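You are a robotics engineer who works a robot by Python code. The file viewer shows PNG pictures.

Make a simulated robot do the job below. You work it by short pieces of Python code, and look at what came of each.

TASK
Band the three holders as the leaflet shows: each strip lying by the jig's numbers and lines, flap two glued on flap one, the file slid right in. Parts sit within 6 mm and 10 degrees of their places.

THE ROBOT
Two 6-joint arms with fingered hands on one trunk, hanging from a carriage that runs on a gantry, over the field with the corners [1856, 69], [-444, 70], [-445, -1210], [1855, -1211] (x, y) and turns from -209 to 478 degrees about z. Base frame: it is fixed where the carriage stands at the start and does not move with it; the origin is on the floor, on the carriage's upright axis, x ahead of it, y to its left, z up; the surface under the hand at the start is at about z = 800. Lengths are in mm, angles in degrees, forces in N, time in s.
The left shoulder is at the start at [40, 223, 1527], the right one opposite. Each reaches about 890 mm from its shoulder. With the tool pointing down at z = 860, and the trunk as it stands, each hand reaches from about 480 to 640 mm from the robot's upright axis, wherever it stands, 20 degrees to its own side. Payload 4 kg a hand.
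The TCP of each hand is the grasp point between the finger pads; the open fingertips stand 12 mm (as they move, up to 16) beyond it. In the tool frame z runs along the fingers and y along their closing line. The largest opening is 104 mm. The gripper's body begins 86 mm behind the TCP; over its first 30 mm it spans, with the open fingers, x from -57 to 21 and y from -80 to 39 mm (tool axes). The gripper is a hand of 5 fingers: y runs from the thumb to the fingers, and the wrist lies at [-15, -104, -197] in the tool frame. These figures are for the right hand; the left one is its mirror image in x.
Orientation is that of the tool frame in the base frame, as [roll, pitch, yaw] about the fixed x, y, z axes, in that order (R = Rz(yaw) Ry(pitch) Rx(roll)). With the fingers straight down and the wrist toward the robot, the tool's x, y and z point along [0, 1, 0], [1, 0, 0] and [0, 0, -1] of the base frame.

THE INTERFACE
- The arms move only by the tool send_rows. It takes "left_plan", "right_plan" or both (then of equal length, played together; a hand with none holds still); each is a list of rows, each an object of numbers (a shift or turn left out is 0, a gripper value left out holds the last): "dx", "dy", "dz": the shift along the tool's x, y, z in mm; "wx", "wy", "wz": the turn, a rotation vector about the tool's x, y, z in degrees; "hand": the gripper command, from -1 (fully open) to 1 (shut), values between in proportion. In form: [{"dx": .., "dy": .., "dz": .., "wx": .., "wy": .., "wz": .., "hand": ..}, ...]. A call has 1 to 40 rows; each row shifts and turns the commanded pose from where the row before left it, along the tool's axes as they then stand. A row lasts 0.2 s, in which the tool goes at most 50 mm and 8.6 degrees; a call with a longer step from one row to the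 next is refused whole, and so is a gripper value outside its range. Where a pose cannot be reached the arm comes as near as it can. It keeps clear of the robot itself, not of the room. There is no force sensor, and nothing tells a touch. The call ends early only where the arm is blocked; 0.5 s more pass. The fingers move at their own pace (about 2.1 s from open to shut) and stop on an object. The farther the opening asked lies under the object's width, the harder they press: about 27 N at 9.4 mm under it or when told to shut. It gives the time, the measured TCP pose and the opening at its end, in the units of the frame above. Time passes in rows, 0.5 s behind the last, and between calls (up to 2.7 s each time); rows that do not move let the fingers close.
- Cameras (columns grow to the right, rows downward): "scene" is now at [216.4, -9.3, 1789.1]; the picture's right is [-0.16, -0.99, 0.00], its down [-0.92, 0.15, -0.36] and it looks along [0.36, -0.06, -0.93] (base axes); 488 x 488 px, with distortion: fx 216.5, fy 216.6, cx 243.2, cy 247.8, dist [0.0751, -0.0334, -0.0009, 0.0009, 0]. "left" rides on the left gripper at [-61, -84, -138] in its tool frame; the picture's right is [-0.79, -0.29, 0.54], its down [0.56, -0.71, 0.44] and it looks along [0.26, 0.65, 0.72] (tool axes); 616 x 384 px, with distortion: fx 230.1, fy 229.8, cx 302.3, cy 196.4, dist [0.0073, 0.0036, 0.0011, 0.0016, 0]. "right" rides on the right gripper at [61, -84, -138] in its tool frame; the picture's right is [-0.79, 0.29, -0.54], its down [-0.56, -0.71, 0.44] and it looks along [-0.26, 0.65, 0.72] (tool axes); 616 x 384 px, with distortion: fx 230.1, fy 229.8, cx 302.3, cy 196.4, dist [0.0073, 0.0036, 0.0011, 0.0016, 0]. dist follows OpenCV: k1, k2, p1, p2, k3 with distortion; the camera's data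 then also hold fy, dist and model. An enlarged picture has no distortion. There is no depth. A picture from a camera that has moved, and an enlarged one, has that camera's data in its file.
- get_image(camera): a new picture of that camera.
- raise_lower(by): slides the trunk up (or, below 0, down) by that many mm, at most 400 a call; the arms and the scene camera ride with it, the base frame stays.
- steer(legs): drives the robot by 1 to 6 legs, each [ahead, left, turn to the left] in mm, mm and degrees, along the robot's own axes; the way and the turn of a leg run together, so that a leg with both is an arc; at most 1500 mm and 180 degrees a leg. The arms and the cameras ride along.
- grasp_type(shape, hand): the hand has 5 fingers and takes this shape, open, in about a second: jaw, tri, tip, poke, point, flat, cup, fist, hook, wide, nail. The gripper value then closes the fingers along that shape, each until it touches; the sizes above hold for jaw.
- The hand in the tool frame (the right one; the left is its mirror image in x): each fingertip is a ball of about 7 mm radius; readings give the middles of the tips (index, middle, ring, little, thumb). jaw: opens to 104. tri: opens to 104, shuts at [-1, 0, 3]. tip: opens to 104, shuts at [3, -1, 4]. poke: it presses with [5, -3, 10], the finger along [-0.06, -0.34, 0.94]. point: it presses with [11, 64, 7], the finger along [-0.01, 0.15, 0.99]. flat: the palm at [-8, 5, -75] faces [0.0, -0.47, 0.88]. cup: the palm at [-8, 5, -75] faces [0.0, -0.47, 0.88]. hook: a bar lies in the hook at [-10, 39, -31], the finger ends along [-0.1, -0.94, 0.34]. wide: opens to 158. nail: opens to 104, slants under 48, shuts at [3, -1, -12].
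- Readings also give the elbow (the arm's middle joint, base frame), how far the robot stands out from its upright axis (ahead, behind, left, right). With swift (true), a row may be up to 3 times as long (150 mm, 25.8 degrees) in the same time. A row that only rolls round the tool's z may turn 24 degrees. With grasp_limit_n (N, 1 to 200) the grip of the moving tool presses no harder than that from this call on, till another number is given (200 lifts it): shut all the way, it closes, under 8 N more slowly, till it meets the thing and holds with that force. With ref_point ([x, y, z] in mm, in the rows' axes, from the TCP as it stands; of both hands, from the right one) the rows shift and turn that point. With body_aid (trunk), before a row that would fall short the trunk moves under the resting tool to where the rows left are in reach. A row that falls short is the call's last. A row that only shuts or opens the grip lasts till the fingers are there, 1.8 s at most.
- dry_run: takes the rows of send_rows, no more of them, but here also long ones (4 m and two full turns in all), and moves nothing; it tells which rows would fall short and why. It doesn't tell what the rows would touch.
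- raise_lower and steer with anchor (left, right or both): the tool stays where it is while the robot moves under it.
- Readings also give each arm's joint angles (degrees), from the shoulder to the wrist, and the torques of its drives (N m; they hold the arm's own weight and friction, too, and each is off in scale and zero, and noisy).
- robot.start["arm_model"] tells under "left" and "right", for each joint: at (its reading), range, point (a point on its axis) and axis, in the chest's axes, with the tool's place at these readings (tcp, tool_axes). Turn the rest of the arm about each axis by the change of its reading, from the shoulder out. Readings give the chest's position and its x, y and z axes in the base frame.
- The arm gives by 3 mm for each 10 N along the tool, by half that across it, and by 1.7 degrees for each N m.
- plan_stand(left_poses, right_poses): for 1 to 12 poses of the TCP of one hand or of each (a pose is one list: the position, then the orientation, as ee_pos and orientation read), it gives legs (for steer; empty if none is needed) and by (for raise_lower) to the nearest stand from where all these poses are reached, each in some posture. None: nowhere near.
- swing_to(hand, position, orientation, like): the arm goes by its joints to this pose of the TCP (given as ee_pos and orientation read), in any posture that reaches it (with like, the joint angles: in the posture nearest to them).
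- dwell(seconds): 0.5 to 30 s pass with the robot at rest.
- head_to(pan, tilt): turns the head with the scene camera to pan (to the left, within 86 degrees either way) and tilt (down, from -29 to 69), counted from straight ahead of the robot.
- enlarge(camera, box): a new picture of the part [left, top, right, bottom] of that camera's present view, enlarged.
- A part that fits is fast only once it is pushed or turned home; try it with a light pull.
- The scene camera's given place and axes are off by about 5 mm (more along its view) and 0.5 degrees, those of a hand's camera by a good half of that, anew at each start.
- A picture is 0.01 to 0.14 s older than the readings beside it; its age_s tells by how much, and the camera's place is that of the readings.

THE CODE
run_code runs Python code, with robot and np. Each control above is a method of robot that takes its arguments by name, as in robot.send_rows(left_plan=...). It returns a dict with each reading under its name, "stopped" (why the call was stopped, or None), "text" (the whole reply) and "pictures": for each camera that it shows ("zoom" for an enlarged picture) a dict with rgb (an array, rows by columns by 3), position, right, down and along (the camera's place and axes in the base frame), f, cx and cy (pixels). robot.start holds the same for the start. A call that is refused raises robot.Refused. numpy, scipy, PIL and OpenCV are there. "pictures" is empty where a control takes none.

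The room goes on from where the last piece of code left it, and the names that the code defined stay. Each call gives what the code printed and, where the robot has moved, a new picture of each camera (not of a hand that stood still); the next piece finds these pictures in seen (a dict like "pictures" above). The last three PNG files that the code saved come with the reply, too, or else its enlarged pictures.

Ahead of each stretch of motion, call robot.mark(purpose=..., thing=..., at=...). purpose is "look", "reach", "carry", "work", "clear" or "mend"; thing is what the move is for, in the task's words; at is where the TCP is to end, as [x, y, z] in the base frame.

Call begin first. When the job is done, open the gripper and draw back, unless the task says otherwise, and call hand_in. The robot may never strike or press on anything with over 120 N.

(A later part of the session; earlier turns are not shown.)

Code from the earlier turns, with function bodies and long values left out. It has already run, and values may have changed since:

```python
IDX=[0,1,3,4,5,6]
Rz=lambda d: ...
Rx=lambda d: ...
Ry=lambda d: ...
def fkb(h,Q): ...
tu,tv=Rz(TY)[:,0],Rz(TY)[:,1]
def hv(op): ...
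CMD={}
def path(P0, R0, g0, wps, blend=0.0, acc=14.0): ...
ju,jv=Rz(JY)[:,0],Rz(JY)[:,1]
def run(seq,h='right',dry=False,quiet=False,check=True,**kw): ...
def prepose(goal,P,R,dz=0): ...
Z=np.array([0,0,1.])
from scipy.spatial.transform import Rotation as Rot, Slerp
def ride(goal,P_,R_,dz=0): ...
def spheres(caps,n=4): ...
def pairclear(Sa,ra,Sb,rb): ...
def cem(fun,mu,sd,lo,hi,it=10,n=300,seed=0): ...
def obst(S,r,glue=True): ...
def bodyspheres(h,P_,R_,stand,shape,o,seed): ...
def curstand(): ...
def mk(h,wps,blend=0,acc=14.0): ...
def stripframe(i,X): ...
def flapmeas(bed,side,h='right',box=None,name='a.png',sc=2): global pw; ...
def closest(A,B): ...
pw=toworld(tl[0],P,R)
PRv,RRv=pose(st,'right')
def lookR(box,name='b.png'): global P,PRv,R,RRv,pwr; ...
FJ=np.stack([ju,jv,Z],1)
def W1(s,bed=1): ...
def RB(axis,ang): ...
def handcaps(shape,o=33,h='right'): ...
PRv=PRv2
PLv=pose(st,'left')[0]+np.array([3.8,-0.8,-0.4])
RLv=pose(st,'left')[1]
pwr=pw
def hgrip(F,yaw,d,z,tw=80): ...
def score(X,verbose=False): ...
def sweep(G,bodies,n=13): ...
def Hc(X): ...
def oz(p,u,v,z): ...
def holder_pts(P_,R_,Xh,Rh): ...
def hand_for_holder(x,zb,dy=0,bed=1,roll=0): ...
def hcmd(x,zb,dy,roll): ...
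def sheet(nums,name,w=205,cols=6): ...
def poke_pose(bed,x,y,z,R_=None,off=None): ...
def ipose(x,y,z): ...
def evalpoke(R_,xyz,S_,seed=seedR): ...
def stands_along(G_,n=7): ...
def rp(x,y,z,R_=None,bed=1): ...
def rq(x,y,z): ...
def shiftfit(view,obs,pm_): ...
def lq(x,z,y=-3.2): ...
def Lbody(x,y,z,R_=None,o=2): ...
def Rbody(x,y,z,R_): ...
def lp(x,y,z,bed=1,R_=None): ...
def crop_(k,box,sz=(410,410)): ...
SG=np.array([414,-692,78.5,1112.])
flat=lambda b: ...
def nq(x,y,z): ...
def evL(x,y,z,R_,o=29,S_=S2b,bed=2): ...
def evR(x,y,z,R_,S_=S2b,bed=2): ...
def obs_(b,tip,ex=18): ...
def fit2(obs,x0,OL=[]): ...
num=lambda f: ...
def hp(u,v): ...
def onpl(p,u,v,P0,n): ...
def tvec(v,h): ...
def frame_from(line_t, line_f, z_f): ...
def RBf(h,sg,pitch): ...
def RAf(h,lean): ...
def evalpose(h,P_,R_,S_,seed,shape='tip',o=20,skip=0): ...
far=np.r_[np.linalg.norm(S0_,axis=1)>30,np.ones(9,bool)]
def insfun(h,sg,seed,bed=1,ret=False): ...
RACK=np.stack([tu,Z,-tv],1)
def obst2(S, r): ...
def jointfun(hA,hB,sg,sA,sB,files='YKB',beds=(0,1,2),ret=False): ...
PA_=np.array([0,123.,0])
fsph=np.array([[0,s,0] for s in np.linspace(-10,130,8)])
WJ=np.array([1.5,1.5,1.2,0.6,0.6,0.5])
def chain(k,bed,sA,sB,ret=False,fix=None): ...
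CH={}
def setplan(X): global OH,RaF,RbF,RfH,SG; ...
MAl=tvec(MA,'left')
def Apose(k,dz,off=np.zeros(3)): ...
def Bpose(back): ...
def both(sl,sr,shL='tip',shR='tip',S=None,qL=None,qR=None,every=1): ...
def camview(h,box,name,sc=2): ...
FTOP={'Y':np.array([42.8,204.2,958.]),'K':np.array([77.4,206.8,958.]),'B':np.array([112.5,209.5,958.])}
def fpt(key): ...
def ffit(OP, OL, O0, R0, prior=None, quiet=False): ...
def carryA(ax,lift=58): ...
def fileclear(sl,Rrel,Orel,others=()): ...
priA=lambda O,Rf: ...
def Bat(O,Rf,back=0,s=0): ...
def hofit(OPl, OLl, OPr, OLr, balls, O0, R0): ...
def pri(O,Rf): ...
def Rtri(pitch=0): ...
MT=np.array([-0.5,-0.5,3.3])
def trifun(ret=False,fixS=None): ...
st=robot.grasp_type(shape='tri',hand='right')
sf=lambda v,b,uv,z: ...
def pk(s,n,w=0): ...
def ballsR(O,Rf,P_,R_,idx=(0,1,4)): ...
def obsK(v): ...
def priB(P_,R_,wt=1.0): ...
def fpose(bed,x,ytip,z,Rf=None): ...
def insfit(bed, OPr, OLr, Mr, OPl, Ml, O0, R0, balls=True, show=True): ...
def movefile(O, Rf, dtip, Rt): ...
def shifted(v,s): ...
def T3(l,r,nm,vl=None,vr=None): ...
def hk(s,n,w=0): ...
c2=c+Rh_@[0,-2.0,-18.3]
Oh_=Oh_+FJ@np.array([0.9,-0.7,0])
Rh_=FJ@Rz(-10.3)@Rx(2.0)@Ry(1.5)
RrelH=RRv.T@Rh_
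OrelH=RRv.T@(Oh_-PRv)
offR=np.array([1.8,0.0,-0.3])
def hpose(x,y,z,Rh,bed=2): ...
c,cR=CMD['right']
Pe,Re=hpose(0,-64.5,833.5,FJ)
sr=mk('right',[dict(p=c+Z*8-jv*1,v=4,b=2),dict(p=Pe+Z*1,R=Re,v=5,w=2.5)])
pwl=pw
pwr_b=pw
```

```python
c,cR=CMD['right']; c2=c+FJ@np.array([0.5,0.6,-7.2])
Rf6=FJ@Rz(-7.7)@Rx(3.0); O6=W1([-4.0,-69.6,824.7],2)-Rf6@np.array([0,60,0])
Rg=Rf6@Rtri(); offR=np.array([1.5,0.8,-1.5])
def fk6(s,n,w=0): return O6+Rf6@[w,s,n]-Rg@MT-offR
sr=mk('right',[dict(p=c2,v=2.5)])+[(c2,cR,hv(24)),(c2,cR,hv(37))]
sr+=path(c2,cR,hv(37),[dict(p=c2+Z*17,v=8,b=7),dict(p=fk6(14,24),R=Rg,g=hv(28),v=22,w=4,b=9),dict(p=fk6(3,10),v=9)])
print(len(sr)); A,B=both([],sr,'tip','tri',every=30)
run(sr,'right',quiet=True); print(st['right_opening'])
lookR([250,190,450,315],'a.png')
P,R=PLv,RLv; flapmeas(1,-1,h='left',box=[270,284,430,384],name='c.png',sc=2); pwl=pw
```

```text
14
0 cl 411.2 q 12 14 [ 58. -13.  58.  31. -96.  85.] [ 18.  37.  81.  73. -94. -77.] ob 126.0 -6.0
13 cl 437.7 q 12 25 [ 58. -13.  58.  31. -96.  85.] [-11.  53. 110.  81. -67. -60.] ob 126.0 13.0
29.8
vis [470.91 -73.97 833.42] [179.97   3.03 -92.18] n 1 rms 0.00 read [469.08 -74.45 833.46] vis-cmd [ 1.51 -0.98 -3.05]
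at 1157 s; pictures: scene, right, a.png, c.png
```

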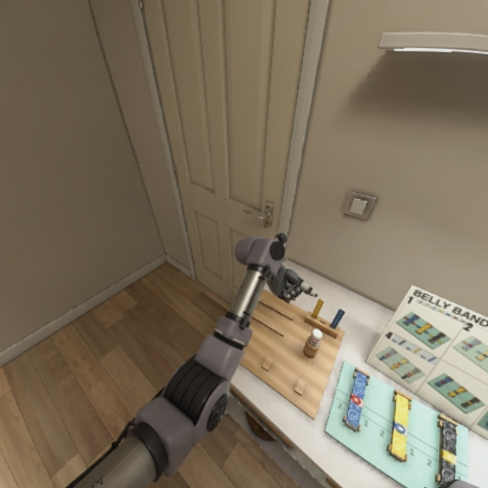

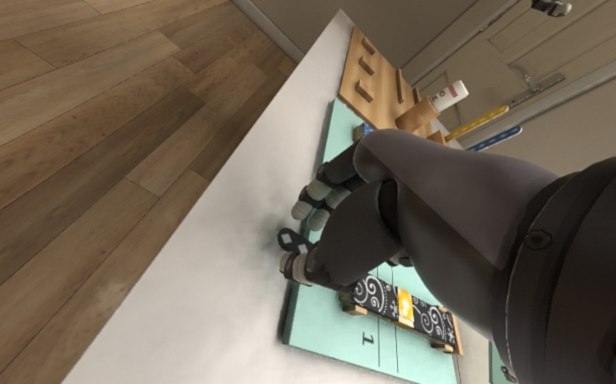

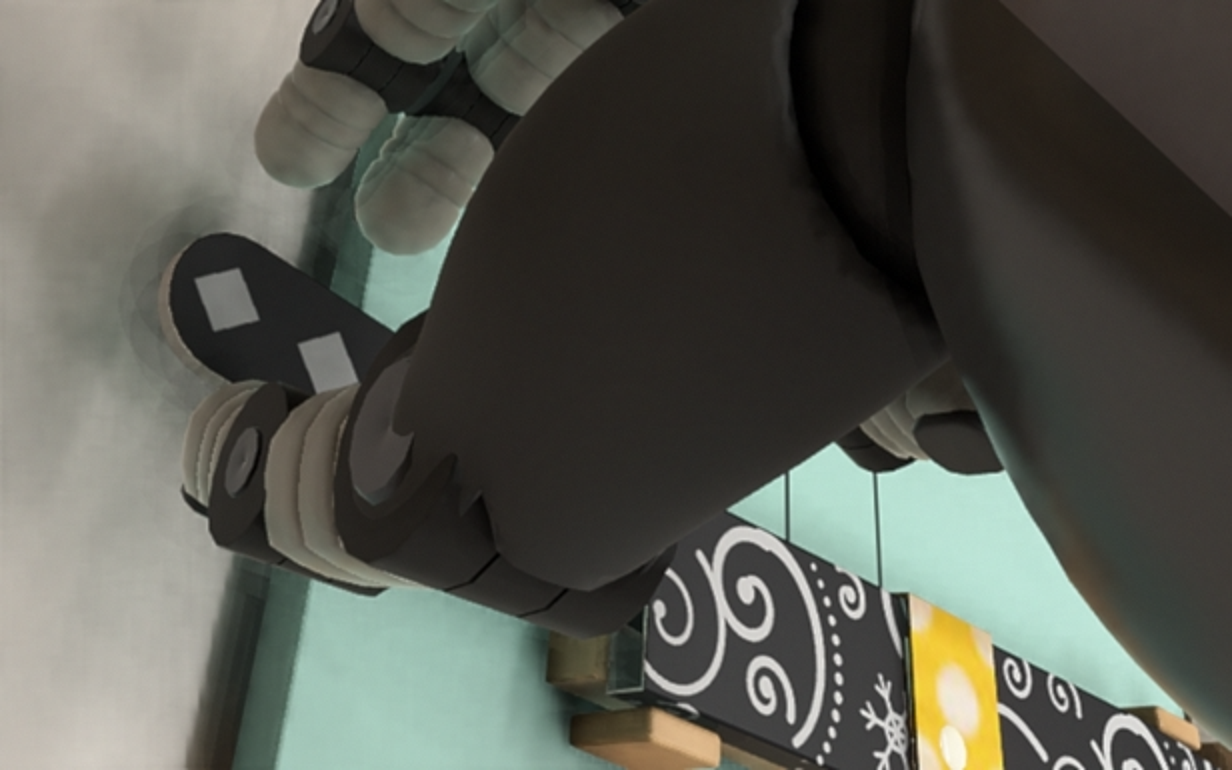

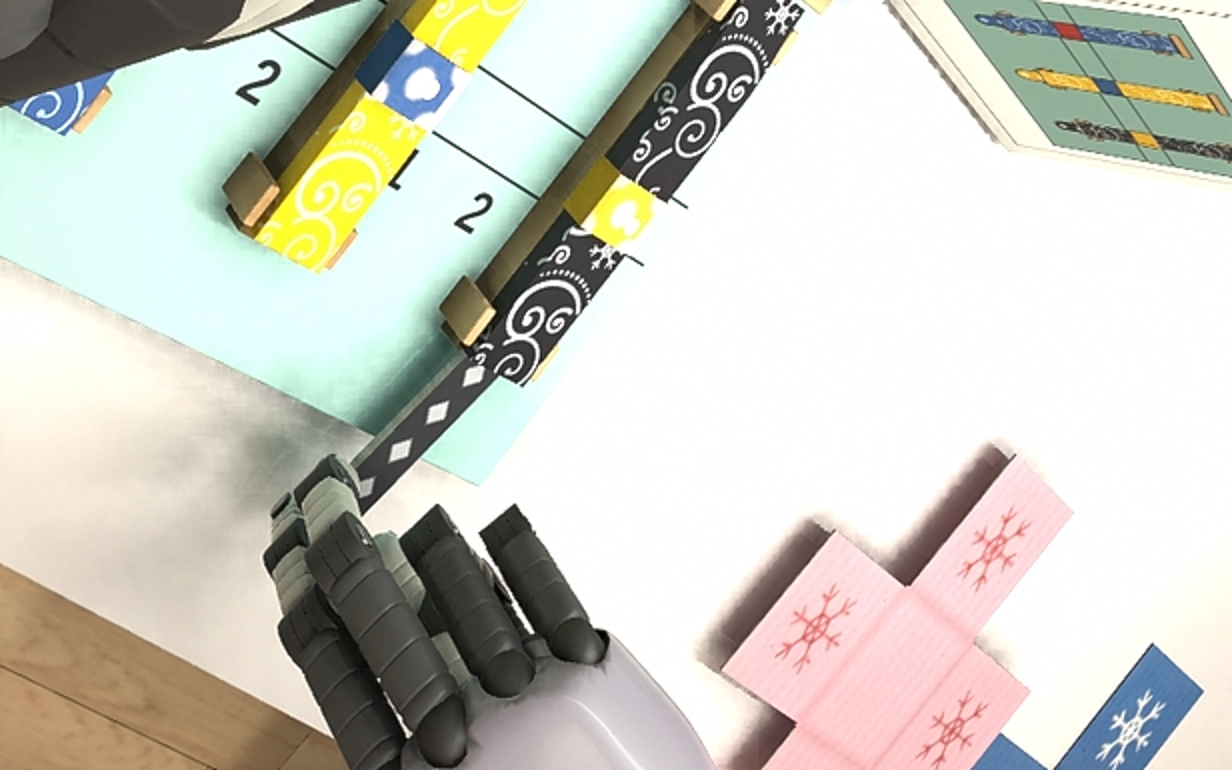

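```python
OPl=[(pwl,uv,'D%d'%(5+i)) for i,uv in enumerate([(473,375),(437,412),(400,449)])]
OPr=[(pwr,(227,299),'D9'),(pwr,(193,277),'D9b'),(pwr,(239,267),'D9l'),(pwr,(260,320),'D9t'),(pwr,(213,331),'D9r'),(pwr,(297,343),'D8b'),(pwr,(339,332),'D8l')]
OLr=[(pwr,(270,251),(-10,1.5)),(pwr,(392,329),(-10,1.5))]
O6,Rf6,x4=insfit(2,OPr,OLr,[(pwr,(644,688),'tr'),(pwr,(607,696),'br')],OPl,[(pwl,(522,386),'tr')],O6,Rf6,balls=False)
print('tail',stripframe(2,O6+Rf6@[0,-15,0]).round(1))
T3((600,253),(895,730),'snow',vl=pwl,vr=shifted(pwr,x4[6:9]));T3((626,218),(953,747),'dot',vl=pwl,vr=shifted(pwr,x4[6:9]))
print([sf(shifted(pwr,x4[6:9]),2,uv,813) for uv in [(788,500),(877,520)]])
```

```text
rms 0.14 shift [-1.2  0.5  0.1] mouth [ -0.1 -62.4 826.   29.3   6.9] tip [  5.2   6.6 828.7] tip-mouth [ 5.3 69.   2.7] pitch,roll,yaw [ 2.9 -1.6 -7.2]
balls [[-22.4, -7.5, 8.3], [-22.4, 9.3, 7.8], [20.8, -1.1, 8.8]]
tail [ -13.5 -142.   820.9]
snow [  4.8 -11.8 830.3] [0.95, 0.95]
dot [  3.5   2.2 830.7] [0.67, 0.67]
[[-32.6, -12.9], [-38.0, 11.8]]
at 1157 s; pictures: none, as the robot has not moved
```

```python
c,cR=CMD['right']; c2=c+Rf6@[0.9,-0.5,-9.5]
sr=mk('right',[dict(p=c2,g=hv(25),v=4)])
run(sr,'right',quiet=True); print(st['right_opening'])
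P0v,R0v=PRv,RRv; shv=x4[6:9].copy()
lookR([250,190,450,315],'a.png'); print(ballsR(O6,Rf6,PRv+shv,RRv))
```

```text
25.9
vis [472.71 -73.28 824.81] [180.     2.98 -92.12] n 1 rms 0.00 read [470.14 -73.88 824.96] vis-cmd [ 2.17 -0.25 -2.17]
[[-20.2  -6.8  -0.3]
 [-20.2  10.1  -0.2]
 [ 21.2  -0.5   0.1]]
at 1158 s; pictures: scene, right, a.png
```

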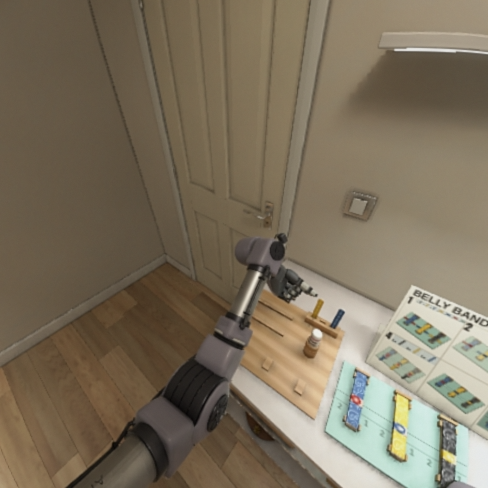

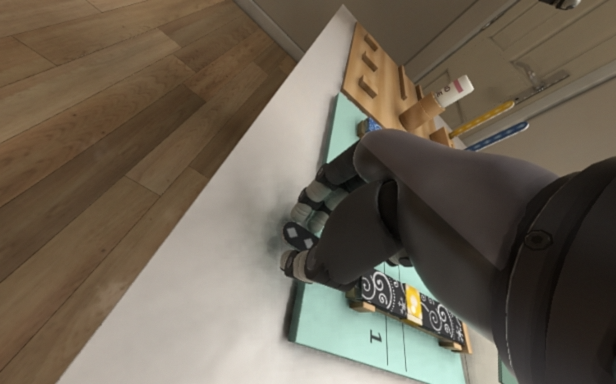

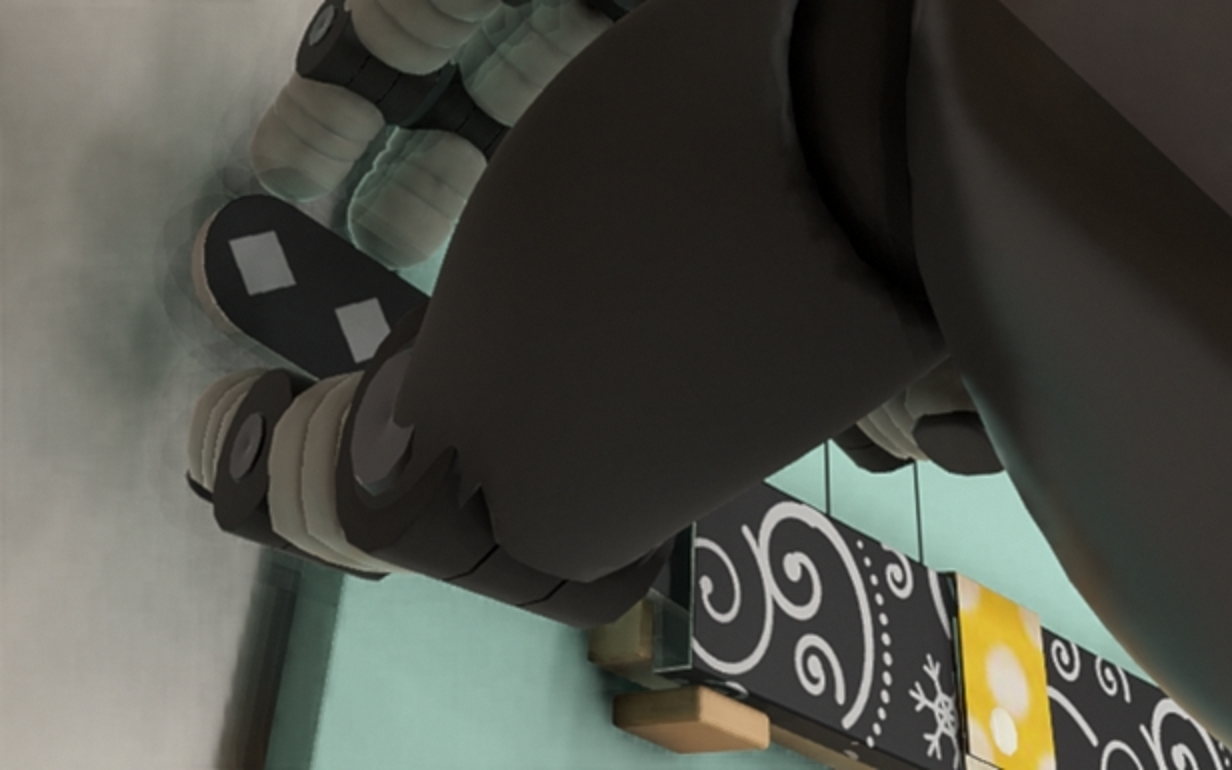

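```python
c,cR=CMD['right']; c2=c+Rf6@[-0.4,0,-1.4]
run([(c2,cR,hv(25)),(c2,cR,hv(21.5)),(c2,cR,hv(18)),(c2,cR,hv(14.5)),(c2,cR,hv(14.5))],'right',quiet=True,grasp_limit_n=4); print(st['right_opening'],st['right_fingertips'])
lookR([250,190,450,315],'a.png'); print(ballsR(O6,Rf6,PRv+shv,RRv))
P,R=PLv,RLv; flapmeas(1,-1,h='left',box=[270,284,430,384],name='c.png',sc=2); pwl=pw
```

```text
17.3 [[7.4, 15.2, 4.2], [-9.2, 14.9, 4.0], [-26.3, -7.4, -60.6], [-42.5, -8.2, -67.3], [0.2, -15.9, 2.6]]
vis [472.29 -72.42 823.22] [179.98   2.99 -92.21] n 1 rms 0.00 read [468.5  -72.82 823.91] vis-cmd [ 2.12  0.53 -2.36]
[[-15.7  -7.   -2.2]
 [-15.3   9.6  -2. ]
 [ 15.5  -0.   -1.3]]
at 1161 s; pictures: scene, right, a.png, c.png
```

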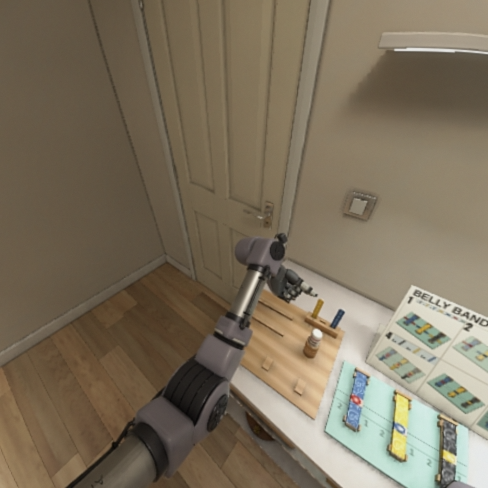

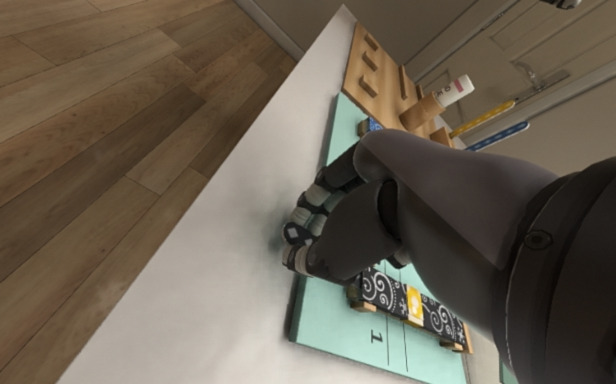

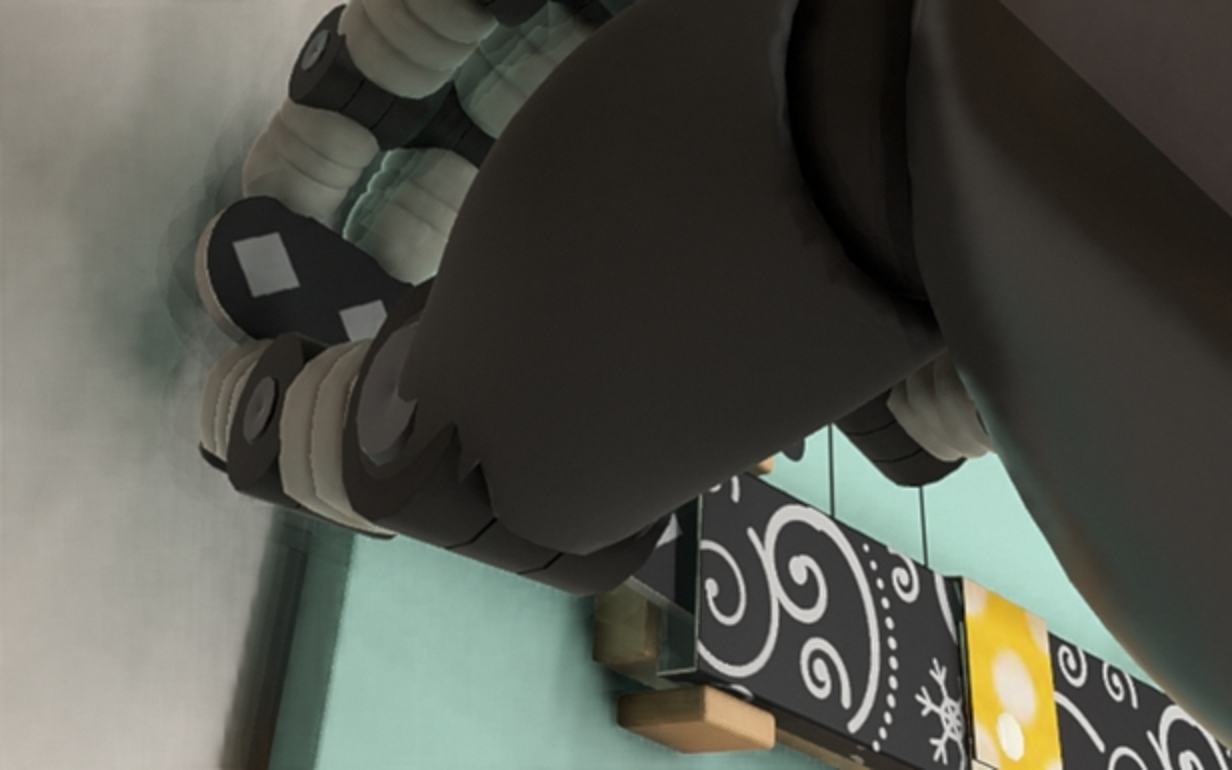

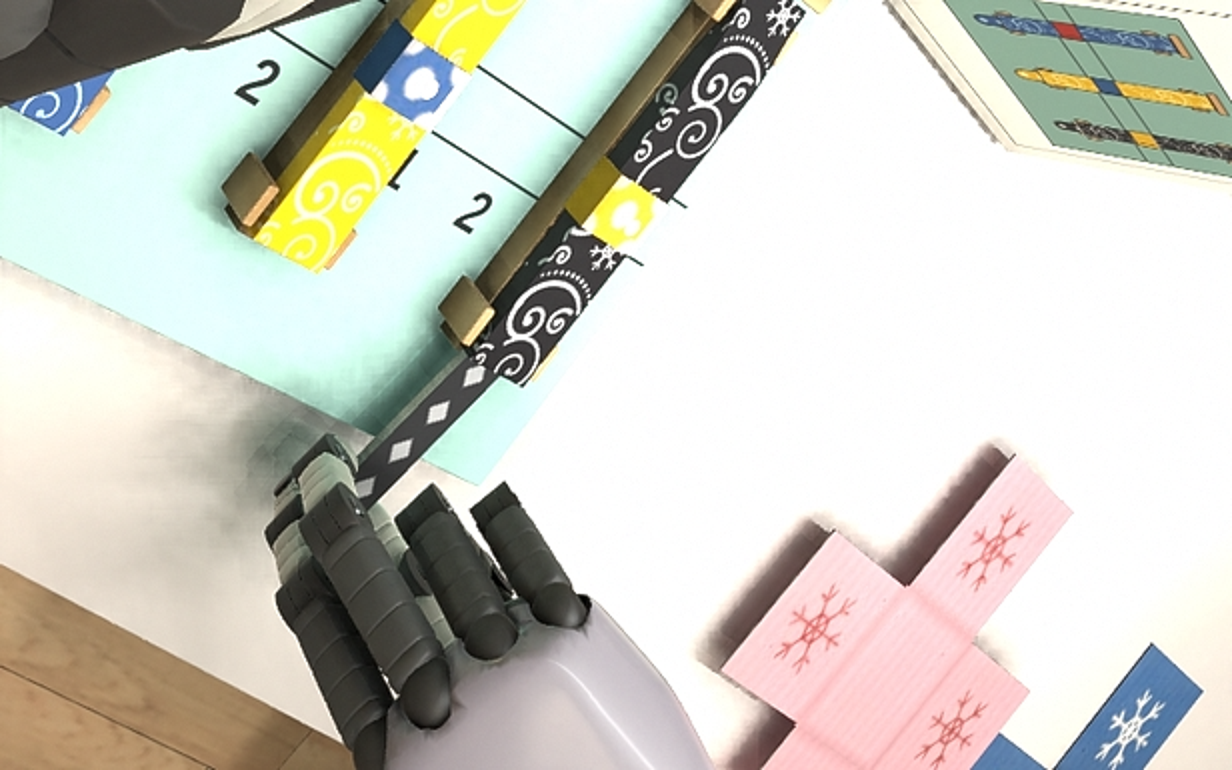

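```python
PRv=PRv+shv
P1,R1=movefile(O6,Rf6,[-5.2,6,-3.3],FJ)
sr=mk('right',[dict(p=P1,R=R1,v=4,w=2,b=3),dict(p=P1+jv*39-Z*0.3,v=7)]); print(len(sr))
robot.mark(purpose='work',thing='slide the black file right in',at=sr[-1][0].round(1).tolist())
run(sr,'right',quiet=True); print(st['right_opening'])
lookR([250,190,490,340],'a.png')
P,R=PLv,RLv; flapmeas(1,-1,h='left',box=[290,270,410,345],name='c.png',sc=2); pwl=pw
```

```text
10
16.7
vis [478.37 -28.45 826.93] [178.74   0.13 -85.16] n 1 rms 0.00 read [474.89 -28.45 828.34] vis-cmd [ 0.69 -0.2  -2.03]
at 1164 s; pictures: scene, right, a.png, c.png
```

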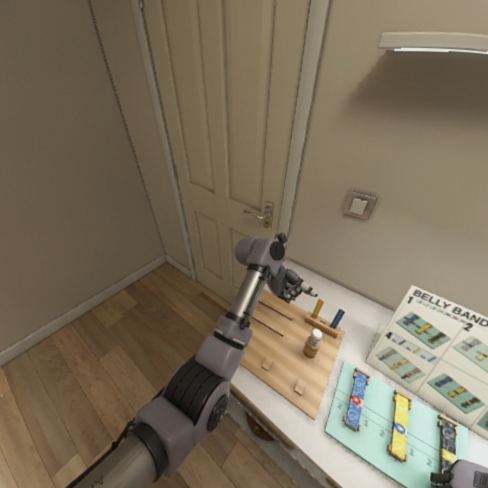

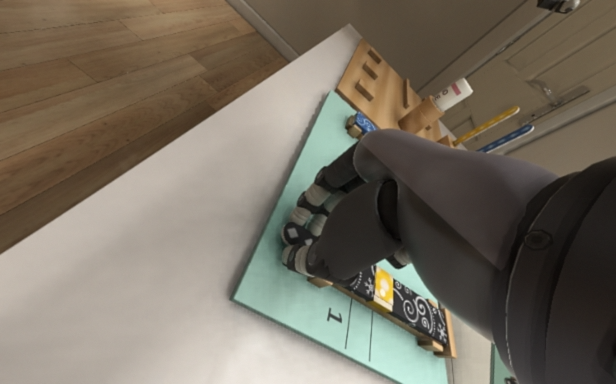

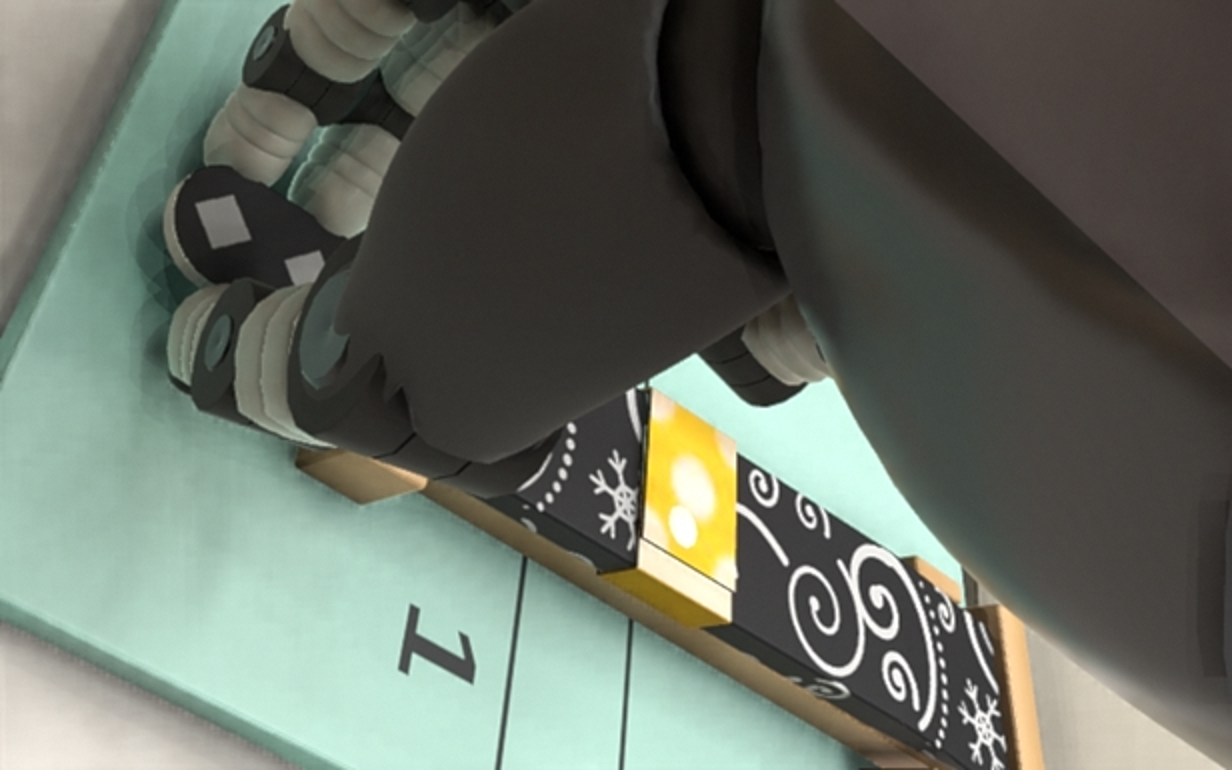

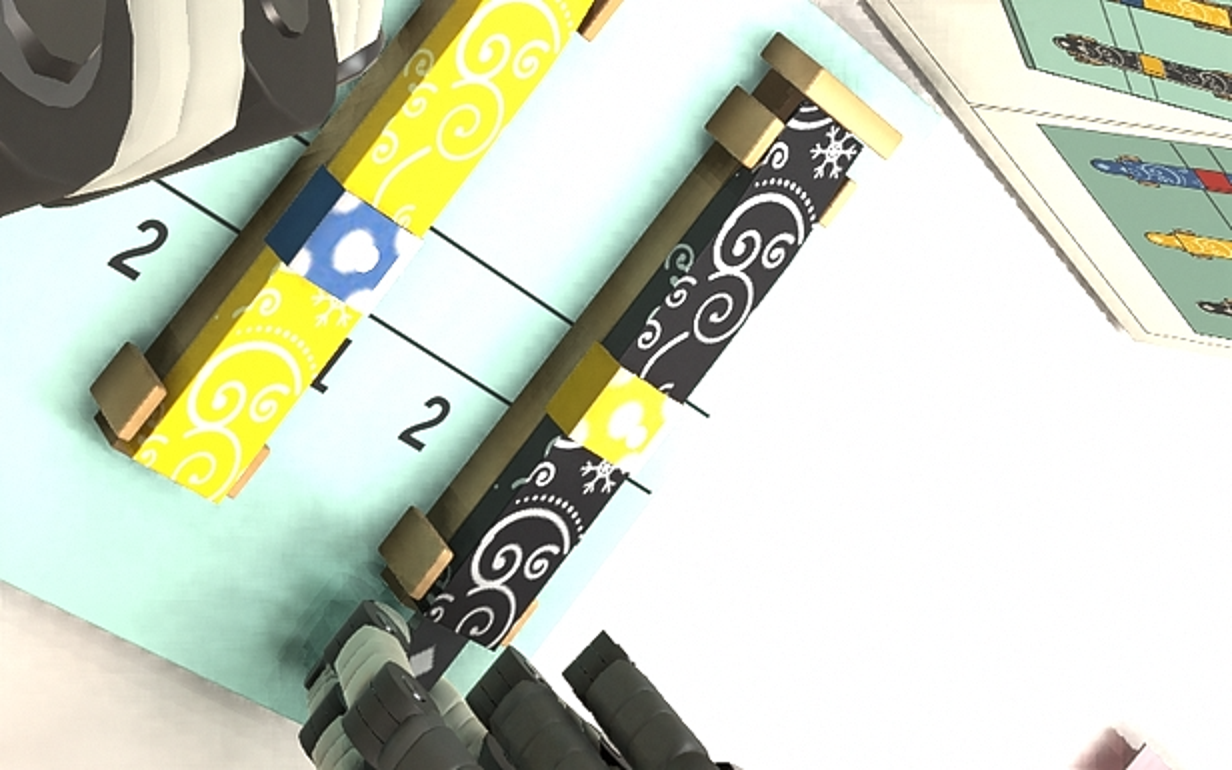

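```python
c,cR=CMD['right']
c1=c-jv*24.5+Z*0.8; c2=c1-ju*4.7; c3=c2+jv*15
sr=[(c,cR,hv(26))]+path(c,cR,hv(26),[dict(p=c1,v=9)])+[(c1-ju*2.5,cR,hv(17)),(c2,cR,hv(9.5))]+path(c2,cR,hv(9.5),[dict(p=c3-Z*0.5,v=3)]); print(len(sr))
robot.mark(purpose='work',thing='push the black file right in',at=c3.round(1).tolist())
run(sr,'right',quiet=True); print(st['right_opening'],st['right_fingertips'])
lookR([250,190,490,340],'a.png')
P,R=PLv,RLv; flapmeas(1,-1,h='left',box=[290,270,410,345],name='c.png',sc=2); pwl=pw
print([stripframe(2,PRv+shv+RRv@np.array(st['right_fingertips'][i])).round(1).tolist() for i in (0,1,4)])
```

```text
12
8.5 [[6.5, 12.0, 4.1], [-10.5, 11.9, 4.1], [-25.4, -7.2, -55.4], [-41.8, -10.4, -61.7], [0.3, -13.2, 3.6]]
vis [475.38 -37.46 826.51] [178.89   0.03 -85.33] n 1 rms 0.00 read [473.95 -37.99 826.69] vis-cmd [ 1.47  0.69 -2.76]
[[-17.8, -98.7, 822.8], [-17.5, -81.7, 822.8], [7.5, -92.8, 822.8]]
at 1168 s; pictures: scene, right, a.png, c.png
```

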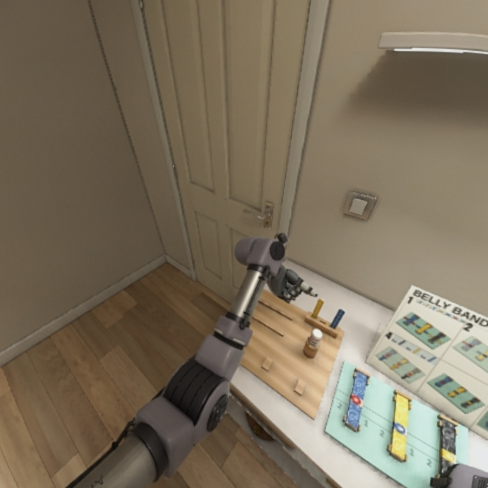

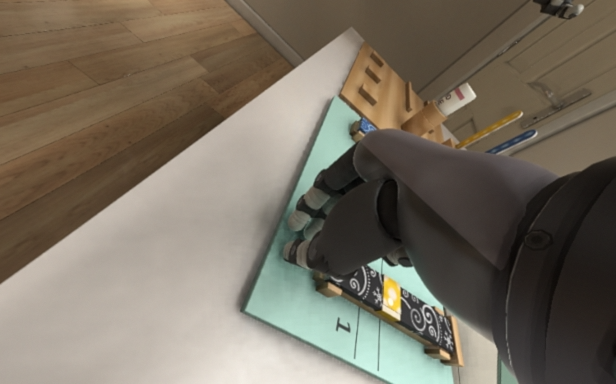

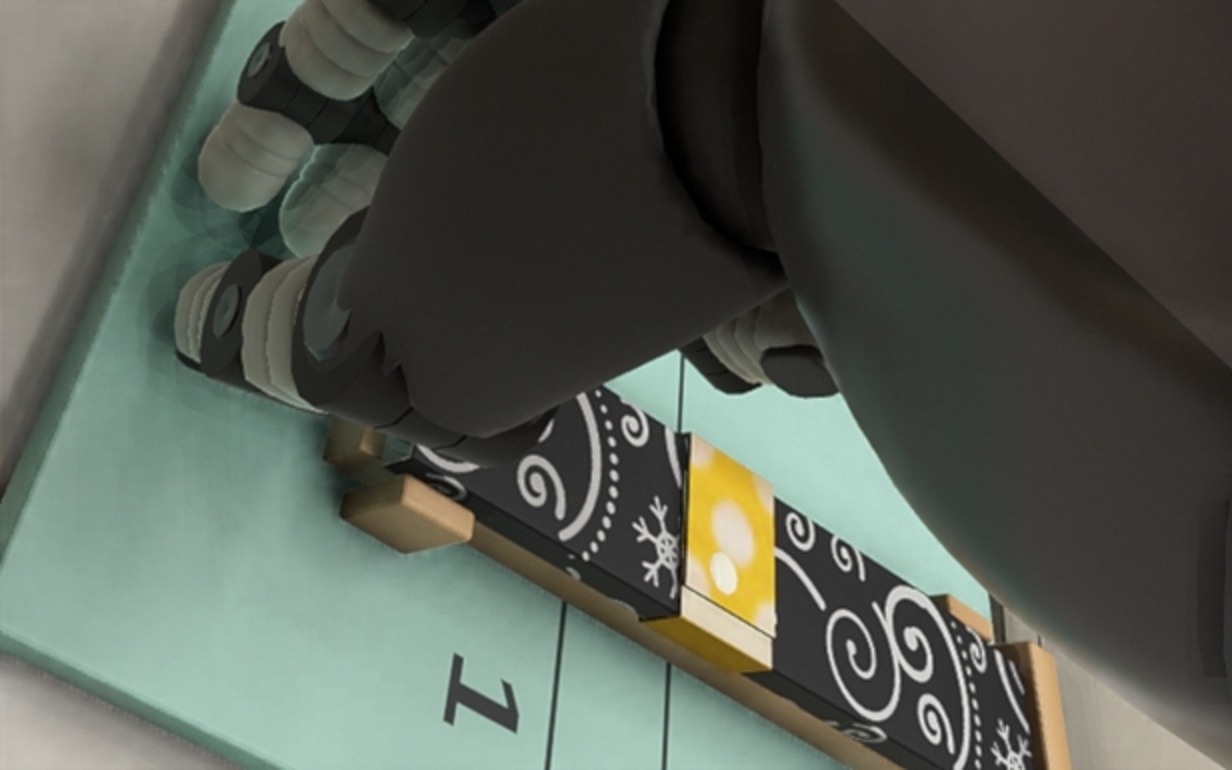

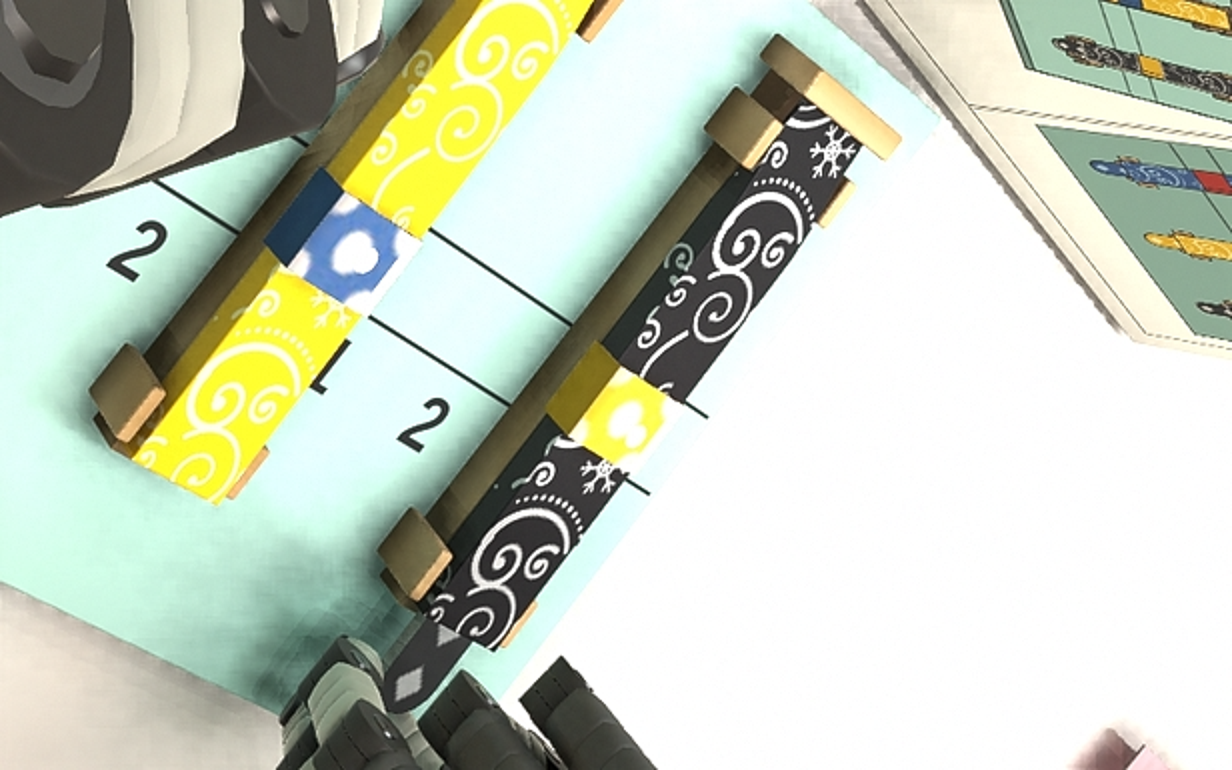

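```python
print('D9',sf(pwl,2,(408,684),826.5),'tail',sf(pwl,2,(396,712),826.5),'mouth',sf(pwl,2,(496,651),830),sf(pwl,2,(430,618),830))
print('band',sf(pwl,2,(568,438),831.3),sf(pwl,2,(619,367),831.3),sf(pwl,2,(548,411),822.4),sf(pwl,2,(600,340),822.4),'lines',sf(pwl,2,(505,402),813),sf(pwl,2,(570,323),813),sf(pwl,2,(649,492),813),sf(pwl,2,(707,416),813))
print('bed1 band',sf(pwl,1,(288,268),831.3),sf(pwl,1,(344,192),831.3),sf(pwl,1,(262,241),822.4),sf(pwl,1,(322,166),822.4),'mouth',sf(pwl,1,(217,505),830.3),sf(pwl,1,(150,468),830.3))
```

```text
D9 [0.8, -79.3] tail [3.7, -86.7] mouth [15.1, -60.8] [-12.6, -61.4]
band [-14.5, -7.3] [-15.6, 13.7] [-14.7, -6.7] [-15.5, 14.7] lines [-17.2, -12.9] [-16.0, 12.1] [49.9, -12.4] [49.9, 12.3]
bed1 band [-15.3, -9.0] [-16.3, 11.5] [-17.4, -9.4] [-17.2, 11.7] mouth [14.5, -61.9] [-9.4, -61.8]
at 1168 s; pictures: none, as the robot has not moved
```

```python
SB=25.; RT0=Rtri(); S0t,r0t=spheres(handcaps('tri',24,'right'),3); fart=np.r_[np.linalg.norm(S0t,axis=1)>30,np.ones(9,bool)]
TW=-14.   # twist of the file in the face pinch
def RAf2(lean): return RB([0,1,0],np.array([-TW]))@RAf('left',lean)
def chain2(k,bed,sA,sB,ret=False,S_ref=None,wS=0.004):
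    def f(X):
        n=len(X); S_=X[:,:4]; out=[]; M=[]
        def ev(h,P_,R_,q,o=20,fo=1.5):
            sh,fr=('tri',fart) if h=='right' else ('tip',far)
            Q,ql,Sx,r=evalpose(h,P_,R_,S_,q,sh,o); ob=obst(Sx[:,fr],r[fr]).min(1); M.append(np.minimum(ql,ob*fo)); out.append(np.r_[Q[0][IDX],ql[0],ob[0]]); return Q,Sx,r
        R_=np.tile(FJ@RT0,(n,1,1)); q=sB; QB=[]
        for y in (-82,-195):
            q,_,_=ev('right',W1([0,y,825],bed)-R_@MT,R_,q,fo=8); QB.append(q)
        R_=RACK@RAf('left',X[:,4]); qa=sA; QA=[]
        for dz in (-12,50):
            qa,_,_=ev('left',FTOP[k]+Z*dz-R_@MAl,R_,qa,24,fo=2.5); QA.append(qa)
        Rf=Rot.from_rotvec(np.radians(X[:,8:11])).as_matrix()@RACK; O=X[:,5:8]
        R_=Rf@RT0; Pp=O+Rf@np.array([0,SB,0]); qb,SBs,rB=ev('right',Pp-R_@MT,R_,q,30)
        _=ev('right',Pp-R_@(MT+np.array([0,0,40])),R_,qb,30)
        R_=Rf@RAf2(X[:,4]); qa2,SA,rA=ev('left',O+Rf@PA_-R_@MAl,R_,qa,4)
        _=ev('left',O+Rf@PA_-R_@(MAl+np.array([0,0,30])),R_,qa2,24)
        cl=pairclear(SA,rA,SBs,rB); Fs=O[:,None]+np.einsum('nij,kj->nki',Rf,fsph); fo=obst(Fs,np.full(8,10.)).min(1)
        tr=(np.abs(qb-QB[1])[:,IDX]*WJ).max(1)+(np.abs(qa2-QA[1])[:,IDX]*WJ).max(1)+0.15*((np.abs(qb-QB[1])[:,IDX]*WJ).sum(1)+(np.abs(qa2-QA[1])[:,IDX]*WJ).sum(1))
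        m=np.minimum(np.min(M,0),np.minimum((cl-15)*0.8,fo-25))
        if ret: print(np.array(out).round()); print('clear',cl.round(),'file',fo.round(),'travel',tr.round(),'a',Rf[0][:,1].round(2),'n',Rf[0][:,2].round(2)); return
        return np.minimum(m,16)-0.05*tr-(wS*np.linalg.norm((S_-S_ref)*[1,1,8,1],axis=1) if S_ref is not None else 0)
    return f
sA0=[50,-10,0,65,-25,-85,50]; sB0=[5,40,0,95,80,-85,-80]; Sn=curstand()
lo=[-300,-1100,10,900,-20,0,-400,880,-120,-90,-90]; hi=[1100,-400,170,1540,25,600,150,1200,90,90,90]
for k,bed,sd_ in [('Y',1,0),('Y',1,1)]:
    f=chain2(k,bed,sA0,sB0,S_ref=Sn)
    b=cem(f,[170,-540,92,1290,15,380,-60,980,-45,-40,0],[70,40,12,50,8,70,70,50,22,22,22],lo,hi,it=15,n=240,seed=sd_)
    print(k,round(b[0],1),b[1].round()); chain2(k,bed,sA0,sB0,ret=True)(b[1][None]); CH[k,sd_]=b
```

```text
Y 0.8 [ 150. -524.   84. 1403.   23.  303.  113.  954.  -31.  -38.   22.]
[[  31.   -1.   54.   36.  -92. -102.   10.    2.]
 [   8.    2.   87.   39. -101.  -96.    7.   25.]
 [  40.   -6.   51.   -6.  -54.   40.    7.    8.]
 [  40.   -7.   62.   -6.  -65.   39.   18.   67.]
 [  35.  -10.   68.   29.  -86. -152.    8.   73.]
 [  30.  -10.   81.   29.  -93. -149.    8.  107.]
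 [  48.  -17.   52.    8.  -84.   93.    7.   45.]
 [  48.  -15.   57.    9.  -89.   93.   10.   68.]]
clear [51.] file [43.] travel [99.] a [-0.66  0.34  0.66] n [ 0.21 -0.76  0.61]
Y 2.0 [ 152. -508.   83. 1421.   24.  274.  104.  956.  -37.  -33.   30.]
[[  29.   -2.   53.   35.  -90. -104.    9.    2.]
 [   6.    1.   86.   38.  -99.  -99.    9.   25.]
 [  35.   -5.   56.   -4.  -54.   40.   12.    8.]
 [  36.   -5.   66.   -4.  -65.   39.   22.   67.]
 [  38.  -11.   60.   33.  -91. -151.    9.   73.]
 [  33.  -11.   74.   34.  -99. -147.    9.  103.]
 [  47.  -15.   54.    7.  -93.  100.   10.   64.]
 [  47.  -13.   59.    8.  -97.   99.   11.   79.]]
clear [51.] file [54.] travel [113.] a [-0.64  0.4   0.65] n [ 0.32 -0.64  0.7 ]
at 1168 s; pictures: none, as the robot has not moved
```

```python
def chain3(bed,sA,sB,ret=False,S_ref=None,wS=0.003,sg=-1):
    RT=frame_from([0.0,1,0.0],[sg,0,0],[0,0,-1])
    def f(X):
        n=len(X); S_=X[:,:4]; out=[]; M=[]
        def ev(h,P_,R_,q,o=20,fo=1.5):
            sh,fr=('tri',fart) if h=='right' else ('tip',far)
            Q,ql,Sx,r=evalpose(h,P_,R_,S_,q,sh,o); ob=obst(Sx[:,fr],r[fr]).min(1); M.append(np.minimum(ql,ob*fo)); out.append(np.r_[Q[0][IDX],ql[0],ob[0]]); return Q,Sx,r
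        R_=np.tile(FJ@RT,(n,1,1)); q=sB; QB=[]
        for y in (-82,-195):
            q,_,_=ev('right',W1([0,y,825],bed)-R_@MT,R_,q,fo=12); QB.append(q)
        Rf=Rot.from_rotvec(np.radians(X[:,8:11])).as_matrix()@RACK; O=X[:,5:8]
        R_=Rf@RT; Pp=O+Rf@np.array([0,SB,0]); qb,SBs,rB=ev('right',Pp-R_@MT,R_,q,30)
        _=ev('right',Pp-R_@(MT+np.array([0,0,40])),R_,qb,30)
        R_=Rf@RAf2(X[:,4]); qa2,SA,rA=ev('left',O+Rf@PA_-R_@MAl,R_,sA,4)
        _=ev('left',O+Rf@PA_-R_@(MAl+np.array([0,0,30])),R_,qa2,24)
        cl=pairclear(SA,rA,SBs,rB); Fs=O[:,None]+np.einsum('nij,kj->nki',Rf,fsph); fo=obst(Fs,np.full(8,10.)).min(1)
        dA=np.abs(qa2-np.array(sA))[:,IDX]*WJ; dB=np.abs(qb-QB[1])[:,IDX]*WJ
        tr=dB.max(1)+dA.max(1)+0.15*(dB.sum(1)+dA.sum(1))
        m=np.minimum(np.min(M,0),np.minimum((cl-15)*0.8,fo-25))
        if ret: print(np.array(out).round()); print('clear',cl.round(),'file',fo.round(),'travel',tr.round(),'a',Rf[0][:,1].round(2),'n',Rf[0][:,2].round(2)); return
        return np.minimum(m,16)-0.04*tr-(wS*np.linalg.norm((S_-S_ref)*[1,1,8,1],axis=1) if S_ref is not None else 0)
    return f
sA1=[46,0,0,66,-8,-78,44]
for sd_,mu in enumerate([[200,-560,100,1300,15,250,-20,960,-40,-35,35],[220,-560,110,1300,0,150,-60,980,-60,-20,60],[200,-540,95,1400,15,280,60,960,-37,-33,30]]):
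    f=chain3(1,sA1,sB0,S_ref=Sn)
    b=cem(f,mu,[70,50,12,60,12,90,90,60,25,25,25],[-300,-1100,10,900,-30,-200,-400,880,-150,-120,-120],[1100,-400,170,1540,30,600,150,1250,120,120,150],it=16,n=240,seed=sd_)
    print(round(b[0],1),b[1].round()); chain3(1,sA1,sB0,ret=True)(b[1][None]); CH['Y3',sd_]=b
```

```text
7.3 [ 312. -629.  103. 1354.   30.  205.   56.  998.  -22.  -37.   41.]
[[  34.    2.   58.   39.  -87.  -84.   14.    2.]
 [  11.    1.   92.   38.  -96.  -76.   12.   25.]
 [  45.  -11.   66.   35.  -88. -147.   13.  119.]
 [  40.  -11.   80.   35.  -96. -143.   12.  158.]
 [  56.  -16.   56.    5.  -90.   98.   12.  150.]
 [  55.  -14.   61.    7.  -95.   97.   13.  160.]]
clear [51.] file [116.] travel [112.] a [-0.66  0.1   0.74] n [ 0.52 -0.65  0.55]
7.0 [ 264. -601.   99. 1387.   30.  197.   96. 1043.  -22.  -36.   37.]
[[  31.    3.   56.   40.  -86.  -90.   12.    2.]
 [   8.    3.   90.   40.  -94.  -82.   14.   25.]
 [  45.  -11.   67.   34.  -88. -147.   13.  101.]
 [  40.  -11.   80.   34.  -96. -143.   12.  132.]
 [  57.  -16.   56.    5.  -90.   98.   12.  163.]
 [  56.  -14.   61.    7.  -95.   97.   13.  186.]]
clear [51.] file [107.] travel [118.] a [-0.65  0.13  0.75] n [ 0.48 -0.69  0.54]
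7.5 [ 289. -602.   99. 1380.   30.  211.  103. 1051.  -20.  -36.   37.]
[[  31.    0.   57.   37.  -86.  -88.   13.    2.]
 [   9.   -1.   90.   36.  -95.  -81.   13.   25.]
 [  47.  -12.   65.   35.  -87. -147.   13.   95.]
 [  42.  -12.   79.   35.  -94. -143.   13.  127.]
 [  58.  -16.   57.    4.  -91.   98.   13.  151.]
 [  58.  -13.   62.    6.  -95.   97.   13.  174.]]
clear [51.] file [99.] travel [119.] a [-0.63  0.11  0.77] n [ 0.5  -0.7   0.51]
at 1168 s; pictures: none, as the robot has not moved
```

```python
f=chain3(1,sA1,sB0,S_ref=Sn)
b=cem(f,[310,-640,103,1288,30,205,56,950,-22,-37,41],[40,40,6,0.01,3,40,40,30,8,8,8],[-300,-1100,10,1287,0,-200,-400,880,-150,-120,-120],[1100,-400,170,1289,30,600,150,1250,120,120,150],it=14,n=240,seed=1)
print(round(b[0],1),b[1].round()); chain3(1,sA1,sB0,ret=True)(b[1][None]); XY=b[1].round()
def pickfun(k,lean,S_ref,ret=False):
    def f(X):
        n=len(X); R_=np.tile(RACK@RAf('left',lean)[0],(n,1,1)); q=sA1; M=[]; out=[]
        for dz in (-12,50,90):
            q,ql,Sx,r=evalpose('left',FTOP[k]+Z*dz-R_@MAl,R_,X,q,'tip',24); M.append(ql); out.append(np.r_[q[0][IDX],ql[0],obst2(Sx[:,far],r[far]).min(1)[0]])
        if ret: print(np.array(out).round()); return
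        return np.minimum(np.min(M,0),14)-0.02*np.linalg.norm((X-S_ref)*[1,1,8,1],axis=1)
    return f
b=cem(pickfun('Y',XY[4],XY[:4]),XY[:4]+[-40,90,0,0],[50,40,6,0.01],[-300,-1100,10,1287],[1100,-400,170,1289],it=9,n=140); print(b); pickfun('Y',XY[4],XY[:4],True)(b[1][None]); SPY=b[1].round()
```

```text
7.6 [ 305. -703.  113. 1288.   29.   78.   -1. 1023.   -9.  -42.   44.]
[[  38.   16.   59.   49.  -91.  -78.   15.    2.]
 [  14.   19.   96.   55.  -95.  -63.   13.   25.]
 [  50.  -12.   70.   29.  -87. -147.   13.  136.]
 [  45.  -13.   83.   29.  -95. -144.   13.  166.]
 [  62.  -16.   57.    9.  -88.   95.   13.  226.]
 [  62.  -13.   62.   11.  -92.   95.   16.  250.]]
clear [51.] file [101.] travel [123.] a [-0.66 -0.12  0.74] n [ 0.6  -0.67  0.43]
(np.float64(9.250497205278315), array([ 288.62, -491.68,   99.61, 1288.  ]))
[[ 48.  -7.  58.   9. -70.  26.  14.  71.]
 [ 51.  -7.  64.   9. -79.  28.  20. 116.]
 [ 54.  -7.  66.   9. -84.  29.  22. 150.]]
at 1168 s; pictures: none, as the robot has not moved
```

```python
def setplan3(X):
    global SG,RaF,RaF2,RfH,OH
    SG=np.array(X[:4],float); RaF=RAf('left',X[4])[0]; RaF2=RAf2(X[4])[0]
    RfH=Rot.from_rotvec(np.radians(X[8:11])).as_matrix()@RACK; OH=np.array(X[5:8],float)
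setplan3(XY)
FTOP['Y']=np.array([42.2,205.0,956.]); FTOP['B']=np.array([112.0,210.4,955.5])
G3=[SPY[0],SPY[1]-1,SPY[2]]
PLg,RLg=Apose('Y',70); PLg=PLg-tv*15
PLp,RLp=prepose(G3,PLg,RLg); print(PLp.round())
c,cR=CMD['right']
sl=mk('left',[dict(p=PLp,R=RLp,g=hv(26),v=30,w=7)])
sr=mk('right',[dict(p=c-jv*14,v=7,b=5),dict(p=c-jv*25+Z*35,v=18,b=15),dict(p=c-jv*15-ju*70+Z*130,R=Rz(8)@cR,g=hv(34),v=25)])
A,B=both(sl,sr,'tip','tri',every=3); print(sweep(G3,[A,B]))
```

```text
[-127.   73. 1027.]
0 cl 438.0 q 12 25 [ 59. -13.  58.  29. -96.  82.] [  1.  45.  97.  82. -83. -71.] ob 127.0 4.0
3 cl 456.5 q 13 26 [ 58. -12.  60.  21. -95.  65.] [ -3.  52. 104.  87. -79. -66.] ob 135.0 32.0
6 cl 444.9 q 17 22 [ 55. -10.  64.  13. -91.  47.] [  2.  52. 112.  88. -86. -59.] ob 158.0 81.0
9 cl 409.0 q 23 12 [ 51.  -8.  69.   9. -85.  31.] [ 10.  48. 115.  88. -96. -54.] ob 189.0 121.0
10 cl 410.5 q 24 12 [ 50.  -8.  70.   8. -84.  28.] [ 10.  48. 115.  88. -96. -54.] ob 194.0 121.0
[[194 178 162 146 131 116 101  88  76  67  60  57  57]
 [121 121 120 119 119 119 118 118 116 115 115 116 118]]
at 1168 s; pictures: none, as the robot has not moved
```

```python
def fkw(h,q,S):
    p,Rm,_,_=fkb(h,np.array([q],float)); Rd=Rz(S[2]); return Rd@p[0]+np.array([S[0],S[1],S[3]]),Rd@Rm[0]
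q0=np.array(st['right_joint angles']); qh=np.array([40,-10,0,95,32,-98,-138.])
for t in (0.5,0.65,0.8,1.0):
    q=q0+(qh-q0)*t; P_,R_=fkw('right',q,curstand()); B=bodyspheres('right',P_,R_,curstand(),'tri',34,q)
    print(t,P_.round(),q[IDX].round(),round(B[3]),closest(A,B)[0],sweep(G3,[B]).min(),ride(G3,P_,R_)[0].round())
```

```text
0.5 [289.  66. 891.] [  21.   17.   96.   56.  -91. -105.] 17 362.8 32 [449. 119. 891.]
0.65 [228.  89. 934.] [  27.    9.   95.   49.  -93. -115.] 15 299.2 23 [392. 150. 934.]
0.8 [167. 103. 988.] [  33.    1.   95.   42.  -95. -125.] 13 241.6 6 [335. 173. 988.]
1.0 [  90.  105. 1073.] [  40.  -10.   95.   32.  -98. -138.] 10 163.6 4 [ 259.  188. 1073.]
at 1168 s; pictures: none, as the robot has not moved
```

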